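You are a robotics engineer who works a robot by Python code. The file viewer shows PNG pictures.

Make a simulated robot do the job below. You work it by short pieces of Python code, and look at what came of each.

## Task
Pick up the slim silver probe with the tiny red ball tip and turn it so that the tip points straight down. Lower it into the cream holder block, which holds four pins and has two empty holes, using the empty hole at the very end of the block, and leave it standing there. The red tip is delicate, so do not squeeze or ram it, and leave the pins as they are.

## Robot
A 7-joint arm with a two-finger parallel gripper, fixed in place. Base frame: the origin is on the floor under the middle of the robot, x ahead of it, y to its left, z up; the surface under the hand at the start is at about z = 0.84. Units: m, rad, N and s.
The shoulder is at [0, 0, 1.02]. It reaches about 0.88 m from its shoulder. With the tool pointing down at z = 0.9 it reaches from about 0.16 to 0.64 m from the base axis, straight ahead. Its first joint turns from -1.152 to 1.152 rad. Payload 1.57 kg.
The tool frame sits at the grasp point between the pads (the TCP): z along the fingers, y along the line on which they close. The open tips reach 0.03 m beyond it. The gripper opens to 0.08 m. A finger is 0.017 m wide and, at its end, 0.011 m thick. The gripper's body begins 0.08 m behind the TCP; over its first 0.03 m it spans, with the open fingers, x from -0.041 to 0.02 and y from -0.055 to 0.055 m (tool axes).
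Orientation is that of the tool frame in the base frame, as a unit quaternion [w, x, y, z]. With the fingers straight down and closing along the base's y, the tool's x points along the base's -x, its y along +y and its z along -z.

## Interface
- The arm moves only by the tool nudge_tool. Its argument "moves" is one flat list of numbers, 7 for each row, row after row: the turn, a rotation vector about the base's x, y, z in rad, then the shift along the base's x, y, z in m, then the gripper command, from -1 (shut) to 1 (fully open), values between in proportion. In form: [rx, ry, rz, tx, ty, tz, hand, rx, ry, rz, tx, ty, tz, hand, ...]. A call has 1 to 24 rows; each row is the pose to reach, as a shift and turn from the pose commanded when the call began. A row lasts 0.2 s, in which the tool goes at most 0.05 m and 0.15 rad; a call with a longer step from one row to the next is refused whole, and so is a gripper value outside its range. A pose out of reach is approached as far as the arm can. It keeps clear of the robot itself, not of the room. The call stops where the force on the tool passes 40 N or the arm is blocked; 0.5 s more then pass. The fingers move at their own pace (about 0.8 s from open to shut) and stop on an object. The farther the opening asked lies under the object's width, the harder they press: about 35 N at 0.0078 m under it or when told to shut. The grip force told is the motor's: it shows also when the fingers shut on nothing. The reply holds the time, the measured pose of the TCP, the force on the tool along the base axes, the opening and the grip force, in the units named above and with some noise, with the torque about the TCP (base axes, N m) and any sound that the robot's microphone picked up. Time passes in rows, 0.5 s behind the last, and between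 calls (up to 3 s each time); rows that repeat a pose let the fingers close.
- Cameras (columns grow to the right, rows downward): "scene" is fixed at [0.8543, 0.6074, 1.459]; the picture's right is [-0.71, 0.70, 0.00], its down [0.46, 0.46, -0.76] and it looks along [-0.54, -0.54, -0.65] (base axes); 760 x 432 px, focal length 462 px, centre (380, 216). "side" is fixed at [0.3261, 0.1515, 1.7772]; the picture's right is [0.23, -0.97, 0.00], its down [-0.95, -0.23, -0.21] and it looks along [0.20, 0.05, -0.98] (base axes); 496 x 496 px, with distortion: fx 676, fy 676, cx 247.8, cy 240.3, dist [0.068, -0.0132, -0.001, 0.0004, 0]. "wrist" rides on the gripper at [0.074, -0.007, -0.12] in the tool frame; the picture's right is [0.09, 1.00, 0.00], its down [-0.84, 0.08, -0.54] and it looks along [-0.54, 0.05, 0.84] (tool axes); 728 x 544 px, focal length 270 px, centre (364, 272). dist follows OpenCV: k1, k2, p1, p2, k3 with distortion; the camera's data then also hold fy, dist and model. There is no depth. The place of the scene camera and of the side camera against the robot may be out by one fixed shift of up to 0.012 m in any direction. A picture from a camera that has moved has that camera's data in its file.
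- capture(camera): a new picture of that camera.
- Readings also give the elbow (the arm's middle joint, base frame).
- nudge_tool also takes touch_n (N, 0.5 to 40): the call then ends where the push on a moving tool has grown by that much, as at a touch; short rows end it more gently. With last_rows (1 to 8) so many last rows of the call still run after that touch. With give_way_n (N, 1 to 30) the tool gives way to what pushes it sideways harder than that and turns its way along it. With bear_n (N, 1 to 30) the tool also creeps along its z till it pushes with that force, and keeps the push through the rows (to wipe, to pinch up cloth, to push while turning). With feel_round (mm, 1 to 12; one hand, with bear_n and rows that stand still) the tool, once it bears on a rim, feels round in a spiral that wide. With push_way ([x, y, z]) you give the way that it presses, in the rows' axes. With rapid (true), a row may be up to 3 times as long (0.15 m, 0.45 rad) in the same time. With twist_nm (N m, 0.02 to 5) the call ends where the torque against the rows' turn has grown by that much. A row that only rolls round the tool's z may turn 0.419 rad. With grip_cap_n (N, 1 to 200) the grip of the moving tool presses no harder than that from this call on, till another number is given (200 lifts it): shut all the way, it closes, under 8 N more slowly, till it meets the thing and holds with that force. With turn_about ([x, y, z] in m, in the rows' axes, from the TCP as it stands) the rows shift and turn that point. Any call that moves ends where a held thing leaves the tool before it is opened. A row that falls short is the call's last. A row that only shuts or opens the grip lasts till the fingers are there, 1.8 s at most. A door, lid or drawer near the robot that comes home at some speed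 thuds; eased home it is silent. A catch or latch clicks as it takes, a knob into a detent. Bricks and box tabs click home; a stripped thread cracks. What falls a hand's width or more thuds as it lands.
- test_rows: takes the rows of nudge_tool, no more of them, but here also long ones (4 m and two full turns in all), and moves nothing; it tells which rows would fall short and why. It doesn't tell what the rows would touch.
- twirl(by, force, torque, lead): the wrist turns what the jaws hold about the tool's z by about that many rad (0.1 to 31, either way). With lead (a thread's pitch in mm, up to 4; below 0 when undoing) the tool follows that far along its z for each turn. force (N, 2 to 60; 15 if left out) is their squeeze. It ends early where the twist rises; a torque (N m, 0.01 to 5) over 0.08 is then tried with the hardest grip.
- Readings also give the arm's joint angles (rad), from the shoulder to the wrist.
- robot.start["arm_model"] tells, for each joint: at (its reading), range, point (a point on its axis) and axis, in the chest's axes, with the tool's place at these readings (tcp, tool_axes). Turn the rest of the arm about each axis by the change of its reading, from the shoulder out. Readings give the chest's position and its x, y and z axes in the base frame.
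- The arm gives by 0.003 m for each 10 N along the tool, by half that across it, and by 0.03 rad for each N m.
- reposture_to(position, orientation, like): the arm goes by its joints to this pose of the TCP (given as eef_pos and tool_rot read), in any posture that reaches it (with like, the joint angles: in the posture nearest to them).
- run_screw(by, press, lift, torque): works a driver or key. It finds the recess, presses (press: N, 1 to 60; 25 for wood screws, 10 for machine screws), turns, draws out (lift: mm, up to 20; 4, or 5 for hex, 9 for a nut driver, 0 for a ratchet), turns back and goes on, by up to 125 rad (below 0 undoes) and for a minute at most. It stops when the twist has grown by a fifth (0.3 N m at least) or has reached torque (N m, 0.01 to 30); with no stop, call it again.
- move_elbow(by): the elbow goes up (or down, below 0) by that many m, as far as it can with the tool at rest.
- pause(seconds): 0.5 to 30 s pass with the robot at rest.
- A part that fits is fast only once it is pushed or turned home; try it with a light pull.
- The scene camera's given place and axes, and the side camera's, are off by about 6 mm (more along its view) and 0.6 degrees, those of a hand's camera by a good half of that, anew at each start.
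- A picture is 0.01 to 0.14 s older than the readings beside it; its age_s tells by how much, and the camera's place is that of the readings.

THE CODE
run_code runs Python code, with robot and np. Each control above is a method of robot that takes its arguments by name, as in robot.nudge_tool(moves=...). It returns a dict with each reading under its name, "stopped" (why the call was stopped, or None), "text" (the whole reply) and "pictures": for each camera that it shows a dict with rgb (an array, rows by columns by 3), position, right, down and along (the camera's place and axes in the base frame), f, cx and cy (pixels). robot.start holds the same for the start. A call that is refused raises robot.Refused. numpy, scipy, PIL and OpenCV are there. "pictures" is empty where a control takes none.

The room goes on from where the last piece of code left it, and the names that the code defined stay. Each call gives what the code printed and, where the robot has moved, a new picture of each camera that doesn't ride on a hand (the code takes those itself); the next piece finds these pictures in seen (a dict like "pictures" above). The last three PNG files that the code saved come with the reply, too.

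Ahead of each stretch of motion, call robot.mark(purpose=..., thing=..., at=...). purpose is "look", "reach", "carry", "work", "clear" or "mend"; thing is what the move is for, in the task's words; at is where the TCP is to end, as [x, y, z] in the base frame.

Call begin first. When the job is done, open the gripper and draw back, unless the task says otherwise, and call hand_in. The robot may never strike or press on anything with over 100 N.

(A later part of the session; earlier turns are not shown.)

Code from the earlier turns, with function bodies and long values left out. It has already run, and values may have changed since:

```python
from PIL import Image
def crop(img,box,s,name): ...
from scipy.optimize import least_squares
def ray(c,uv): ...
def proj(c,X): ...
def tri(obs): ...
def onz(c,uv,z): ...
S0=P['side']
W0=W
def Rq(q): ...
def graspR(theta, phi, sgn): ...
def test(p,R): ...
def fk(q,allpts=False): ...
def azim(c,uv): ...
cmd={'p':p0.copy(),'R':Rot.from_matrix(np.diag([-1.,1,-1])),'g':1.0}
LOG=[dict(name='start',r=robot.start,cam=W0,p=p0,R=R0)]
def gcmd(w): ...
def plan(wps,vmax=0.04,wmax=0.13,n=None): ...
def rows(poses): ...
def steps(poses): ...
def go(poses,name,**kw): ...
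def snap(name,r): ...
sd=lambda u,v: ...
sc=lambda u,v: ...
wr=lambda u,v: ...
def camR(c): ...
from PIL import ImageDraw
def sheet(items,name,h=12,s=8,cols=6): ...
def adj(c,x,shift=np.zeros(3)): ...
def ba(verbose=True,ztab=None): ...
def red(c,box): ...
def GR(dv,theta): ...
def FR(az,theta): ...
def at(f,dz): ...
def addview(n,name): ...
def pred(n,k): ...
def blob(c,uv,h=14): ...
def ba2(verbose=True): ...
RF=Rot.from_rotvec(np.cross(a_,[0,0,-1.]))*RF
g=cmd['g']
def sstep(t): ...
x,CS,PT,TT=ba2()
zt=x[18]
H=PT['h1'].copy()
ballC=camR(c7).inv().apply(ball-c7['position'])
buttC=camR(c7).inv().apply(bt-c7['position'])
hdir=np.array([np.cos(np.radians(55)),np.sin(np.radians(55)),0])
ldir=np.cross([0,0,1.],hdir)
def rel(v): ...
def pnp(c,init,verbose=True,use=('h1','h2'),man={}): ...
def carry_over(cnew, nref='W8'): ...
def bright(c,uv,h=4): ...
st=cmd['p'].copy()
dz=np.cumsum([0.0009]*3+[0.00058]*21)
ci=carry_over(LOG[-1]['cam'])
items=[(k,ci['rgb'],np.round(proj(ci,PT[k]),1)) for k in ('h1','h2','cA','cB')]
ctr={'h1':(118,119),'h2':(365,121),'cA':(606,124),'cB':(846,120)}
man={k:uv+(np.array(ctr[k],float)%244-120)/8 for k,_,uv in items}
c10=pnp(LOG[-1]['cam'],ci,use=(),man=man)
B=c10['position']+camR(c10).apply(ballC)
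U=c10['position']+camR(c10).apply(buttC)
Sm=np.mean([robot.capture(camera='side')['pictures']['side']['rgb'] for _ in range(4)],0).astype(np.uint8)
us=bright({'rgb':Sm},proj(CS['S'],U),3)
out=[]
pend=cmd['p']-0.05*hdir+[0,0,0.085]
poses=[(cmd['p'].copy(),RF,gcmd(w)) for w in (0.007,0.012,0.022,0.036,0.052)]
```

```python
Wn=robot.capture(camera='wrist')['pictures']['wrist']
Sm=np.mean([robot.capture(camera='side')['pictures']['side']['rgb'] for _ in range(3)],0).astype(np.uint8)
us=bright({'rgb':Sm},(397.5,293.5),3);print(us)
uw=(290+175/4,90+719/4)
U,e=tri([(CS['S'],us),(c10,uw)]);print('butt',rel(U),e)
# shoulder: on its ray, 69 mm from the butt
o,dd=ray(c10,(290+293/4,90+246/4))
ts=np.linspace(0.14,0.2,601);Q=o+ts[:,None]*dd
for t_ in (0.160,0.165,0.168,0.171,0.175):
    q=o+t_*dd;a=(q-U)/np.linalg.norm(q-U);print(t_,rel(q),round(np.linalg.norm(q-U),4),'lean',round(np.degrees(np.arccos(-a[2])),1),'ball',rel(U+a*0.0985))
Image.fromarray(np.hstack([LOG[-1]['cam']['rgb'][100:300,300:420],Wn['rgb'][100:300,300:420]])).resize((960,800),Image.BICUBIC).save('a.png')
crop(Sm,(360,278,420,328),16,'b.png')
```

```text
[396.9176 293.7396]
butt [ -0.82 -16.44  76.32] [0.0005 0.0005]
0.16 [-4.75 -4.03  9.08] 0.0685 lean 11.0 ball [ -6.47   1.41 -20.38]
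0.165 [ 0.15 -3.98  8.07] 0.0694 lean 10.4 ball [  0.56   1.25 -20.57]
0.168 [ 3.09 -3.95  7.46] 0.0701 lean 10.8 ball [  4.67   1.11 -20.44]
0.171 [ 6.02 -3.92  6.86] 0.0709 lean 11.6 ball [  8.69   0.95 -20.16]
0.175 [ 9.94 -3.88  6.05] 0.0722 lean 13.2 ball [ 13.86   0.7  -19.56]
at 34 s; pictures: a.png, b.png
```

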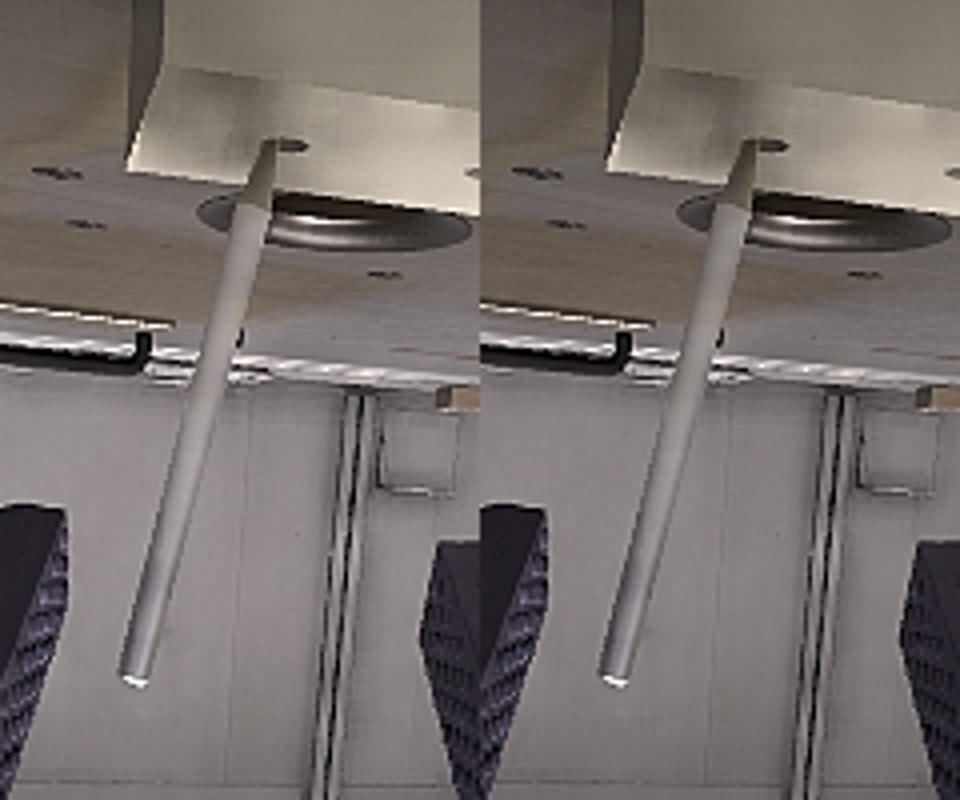

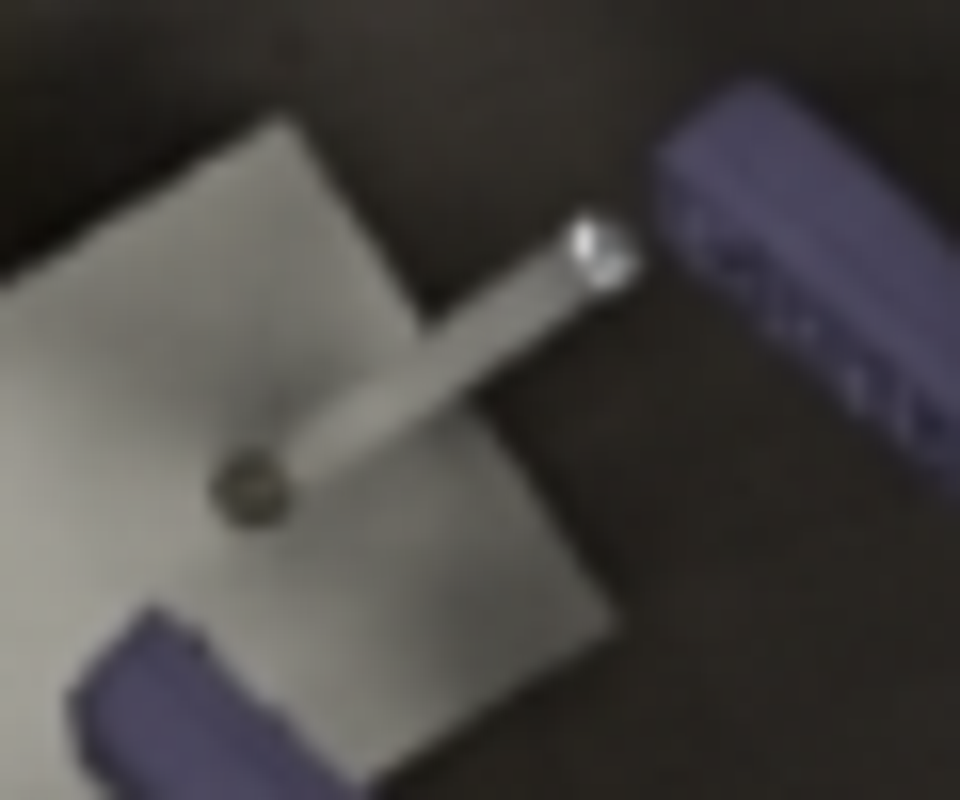

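```python
from scipy.ndimage import gaussian_filter
print('pins above top',PT['p1t'][2]-H[2],PT['p4t'][2]-H[2],'block',H[2]-zt)
def prep(cam_,img,k,h=7,ss=8):
    uv=proj(cam_,PT[k]);x0,y0=int(uv[0])-h,int(uv[1])-h;n=2*h+1
    gx,gy=np.meshgrid(x0+(np.arange(n*ss)+.5)/ss,y0+(np.arange(n*ss)+.5)/ss)
    # local affine maps from pixels to the plane at each depth
    def aff(dep):
        c_=[onz(cam_,uv+dd_,PT[k][2]-dep)[:2]-PT[k][:2] for dd_ in ([0,0],[1,0],[0,1])]
        return c_[0],c_[1]-c_[0],c_[2]-c_[0]
    return dict(I=img[y0:y0+n,x0:x0+n].astype(float).mean(2),gx=gx-uv[0],gy=gy-uv[1],aff=aff,n=n,ss=ss)
def render(D_,dep,rad,du,dv,top,wall,floor,s1,amt,s2):
    def m(dp):
        a,b,c_=D_['aff'](dp);X=a[0]+b[0]*(D_['gx']-du)+c_[0]*(D_['gy']-dv);Y=a[1]+b[1]*(D_['gx']-du)+c_[1]*(D_['gy']-dv)
        return np.clip((rad-np.hypot(X,Y))/0.0002+.5,0,1)
    mt=m(0);mf=m(dep)*mt;I=top*(1-mt)+wall*(mt-mf)+floor*mf
    I=gaussian_filter(I,abs(s1)*D_['ss'],mode='nearest').reshape(D_['n'],D_['ss'],D_['n'],D_['ss']).mean((1,3))
    return np.clip(I+amt*(I-gaussian_filter(I,s2,mode='nearest')),0,255)
for nm,cam_,img in (('wrist',CS['W0'],W0['rgb']),('side',CS['S'],S0['rgb'])):
    Ds=[prep(cam_,img,k) for k in ('h1','h2')];res_=[]
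    for dep in (0.018,0.02,0.022,0.024,0.026,0.028,0.03):
        def f(y): return np.concatenate([(render(D_,dep,y[0]*1e-3,y[1+2*i],y[2+2*i],y[5+i],y[7],y[8],y[9],y[10],1.0)-D_['I']).ravel() for i,D_ in enumerate(Ds)])
        s=least_squares(f,[3.15,0,0,0,0,200,200,80,30,0.3,0.5 if nm=='wrist' else 0.01],bounds=([2.5,-1,-1,-1,-1,0,0,0,0,0.05,-1],[4,1,1,1,1,255,255,255,255,2,3]),diff_step=None)
        print(nm,dep,round(s.cost),np.round(s.x[[0,7,8,9,10]],2))
```

```text
pins above top 0.04652502403136338 0.04680895024285492 block 0.03037507671342543
wrist 0.018 28501 [ 3.33 91.49 53.78  0.05  1.21]
wrist 0.02 24538 [ 3.34 92.72 48.37  0.05  1.25]
wrist 0.022 23108 [ 3.34 90.89 37.19  0.05  1.21]
wrist 0.024 24526 [ 3.34 87.02 32.28  0.05  1.11]
wrist 0.026 27110 [ 3.33 81.89 16.96  0.05  0.99]
wrist 0.028 29698 [ 3.32 78.67  8.68  0.05  0.92]
wrist 0.03 33687 [ 3.32 74.78  9.04  0.05  0.88]
side 0.018 5109 [ 3.23 77.96 50.96  0.51  0.42]
side 0.02 4950 [ 3.22 77.18 44.8   0.54  0.47]
side 0.022 4904 [ 3.2  76.05 35.94  0.56  0.51]
side 0.024 5001 [ 3.2  75.37 25.47  0.57  0.57]
side 0.026 5253 [ 3.21 74.83 15.12  0.58  0.62]
side 0.028 5598 [ 3.23 74.61 10.94  0.59  0.66]
side 0.03 5899 [ 3.23 72.7   0.05  0.57  0.6 ]
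at 34 s; pictures: none, as the robot has not moved
```

```python
st=cmd['p'].copy()
poses=[(st-hdir*a+[0,0,b],RF,gcmd(w)) for a,b,w in ((0.005,0.003,0.056),(0.016,0.012,0.064),(0.03,0.029,0.074),(0.041,0.051,0.08),(0.048,0.072,0.08),(0.05,0.085,0.08))]
t=robot.test_rows(moves=rows(poses));print(t['text'])
if 'every row' in t['text']:
    r=go(poses,'back')
    Sn=robot.capture(camera='side')['pictures']['side'];Cn=robot.capture(camera='scene')['pictures']['scene']
    crop(Cn['rgb'],(275,165,405,245),8,'a.png')
    Image.fromarray(np.hstack([S0['rgb'][275:400,250:410],Sn['rgb'][275:400,250:410]])).resize((1280,500),Image.BICUBIC).save('b.png')
```

```text
every row is in reach
time_s: 35.7
eef_pos: [0.419, -0.0489, 1.0239]
tool_rot: [0.505, -0.374, 0.731, 0.266]
ft_force: [-0.5, 0.8, -0.4]
wrist_torque: [-0.02, -0.01, -0.01]
gripper_width: 0.0797
grasp_force: 0.0
joint angles: [0.628, 0.206, 0.51, 1.808, 1.347, 1.293, -2.484]
elbow: [0.1453, -0.1063, 1.3219]
joints allow a turn about the tool's z of: [5.411, -0.524]
chest position: [0.0005, 0.0001, 1.0209]
chest axes: [[1.0, 0.0, 0.0], [0.0, 1.0, 0.0], [0.0, 0.0, 1.0]]
at 36 s; pictures: scene, side, w.png, a.png, b.png
```

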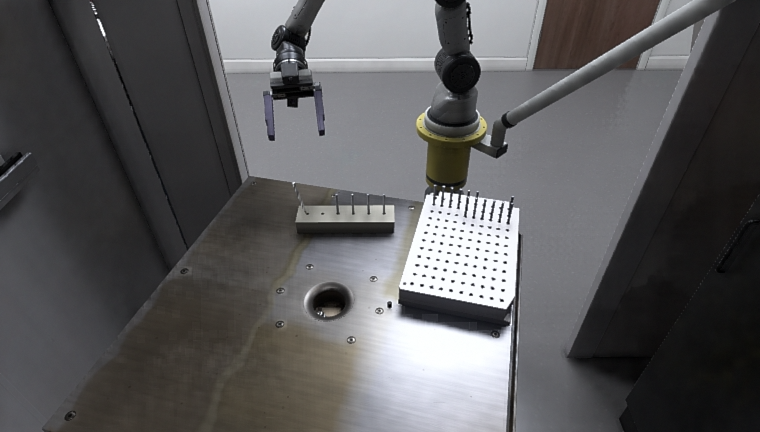

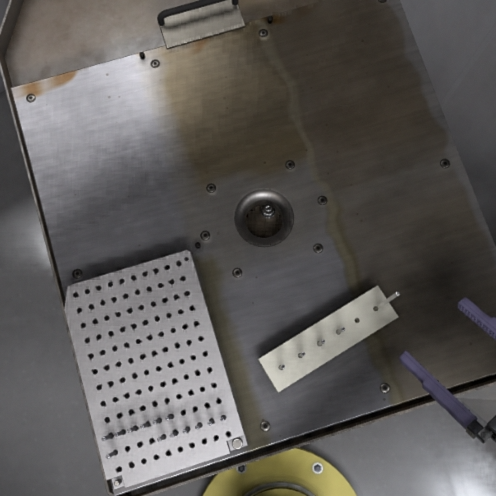

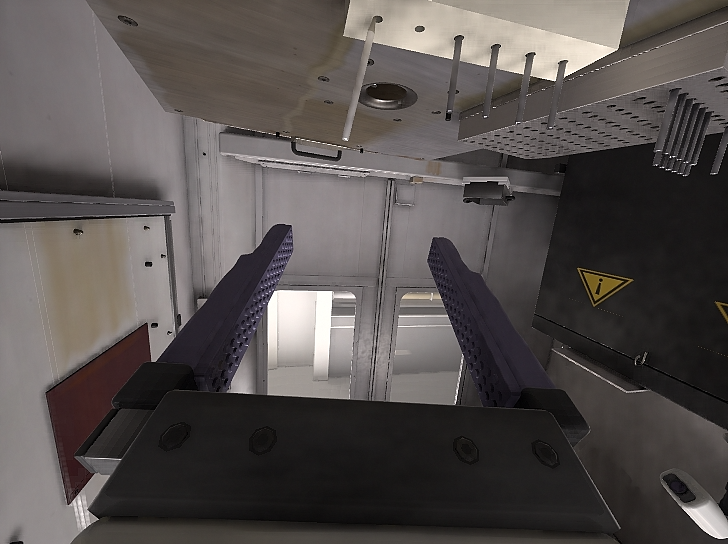

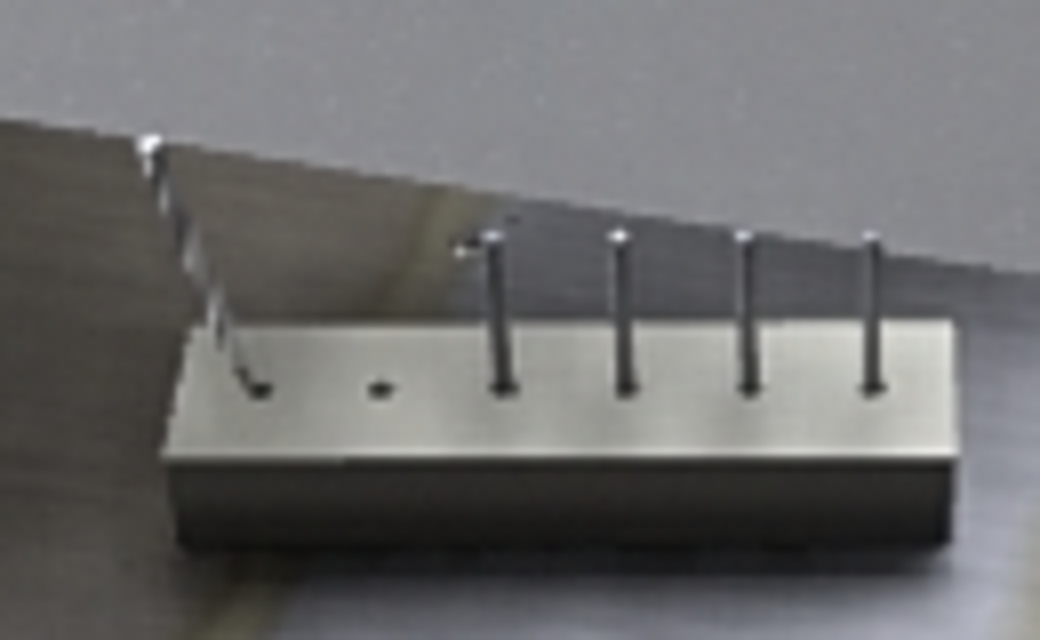

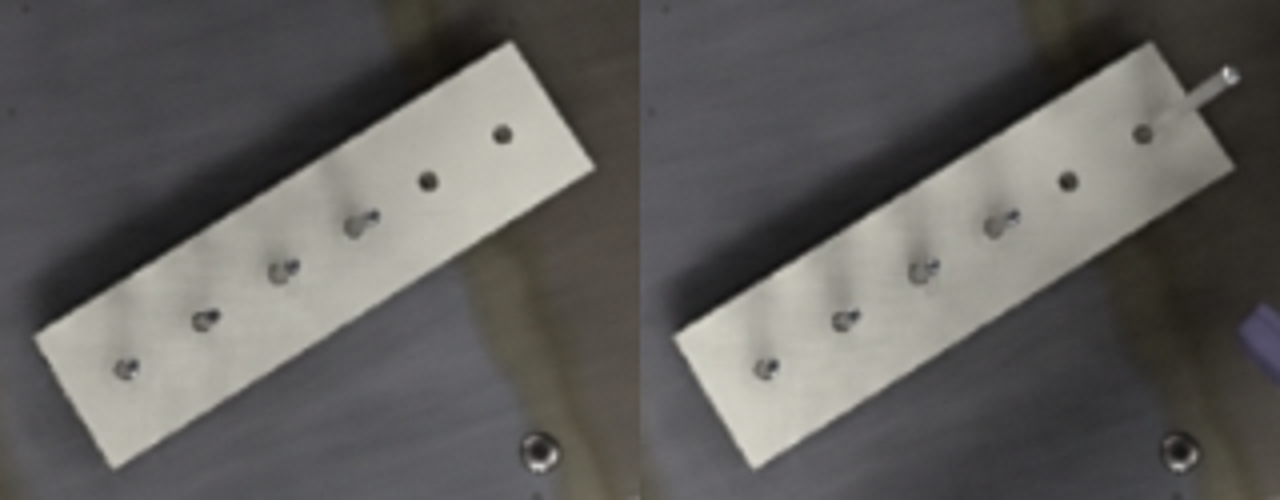

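Request:
hand_in()

```text
Handed in.
```

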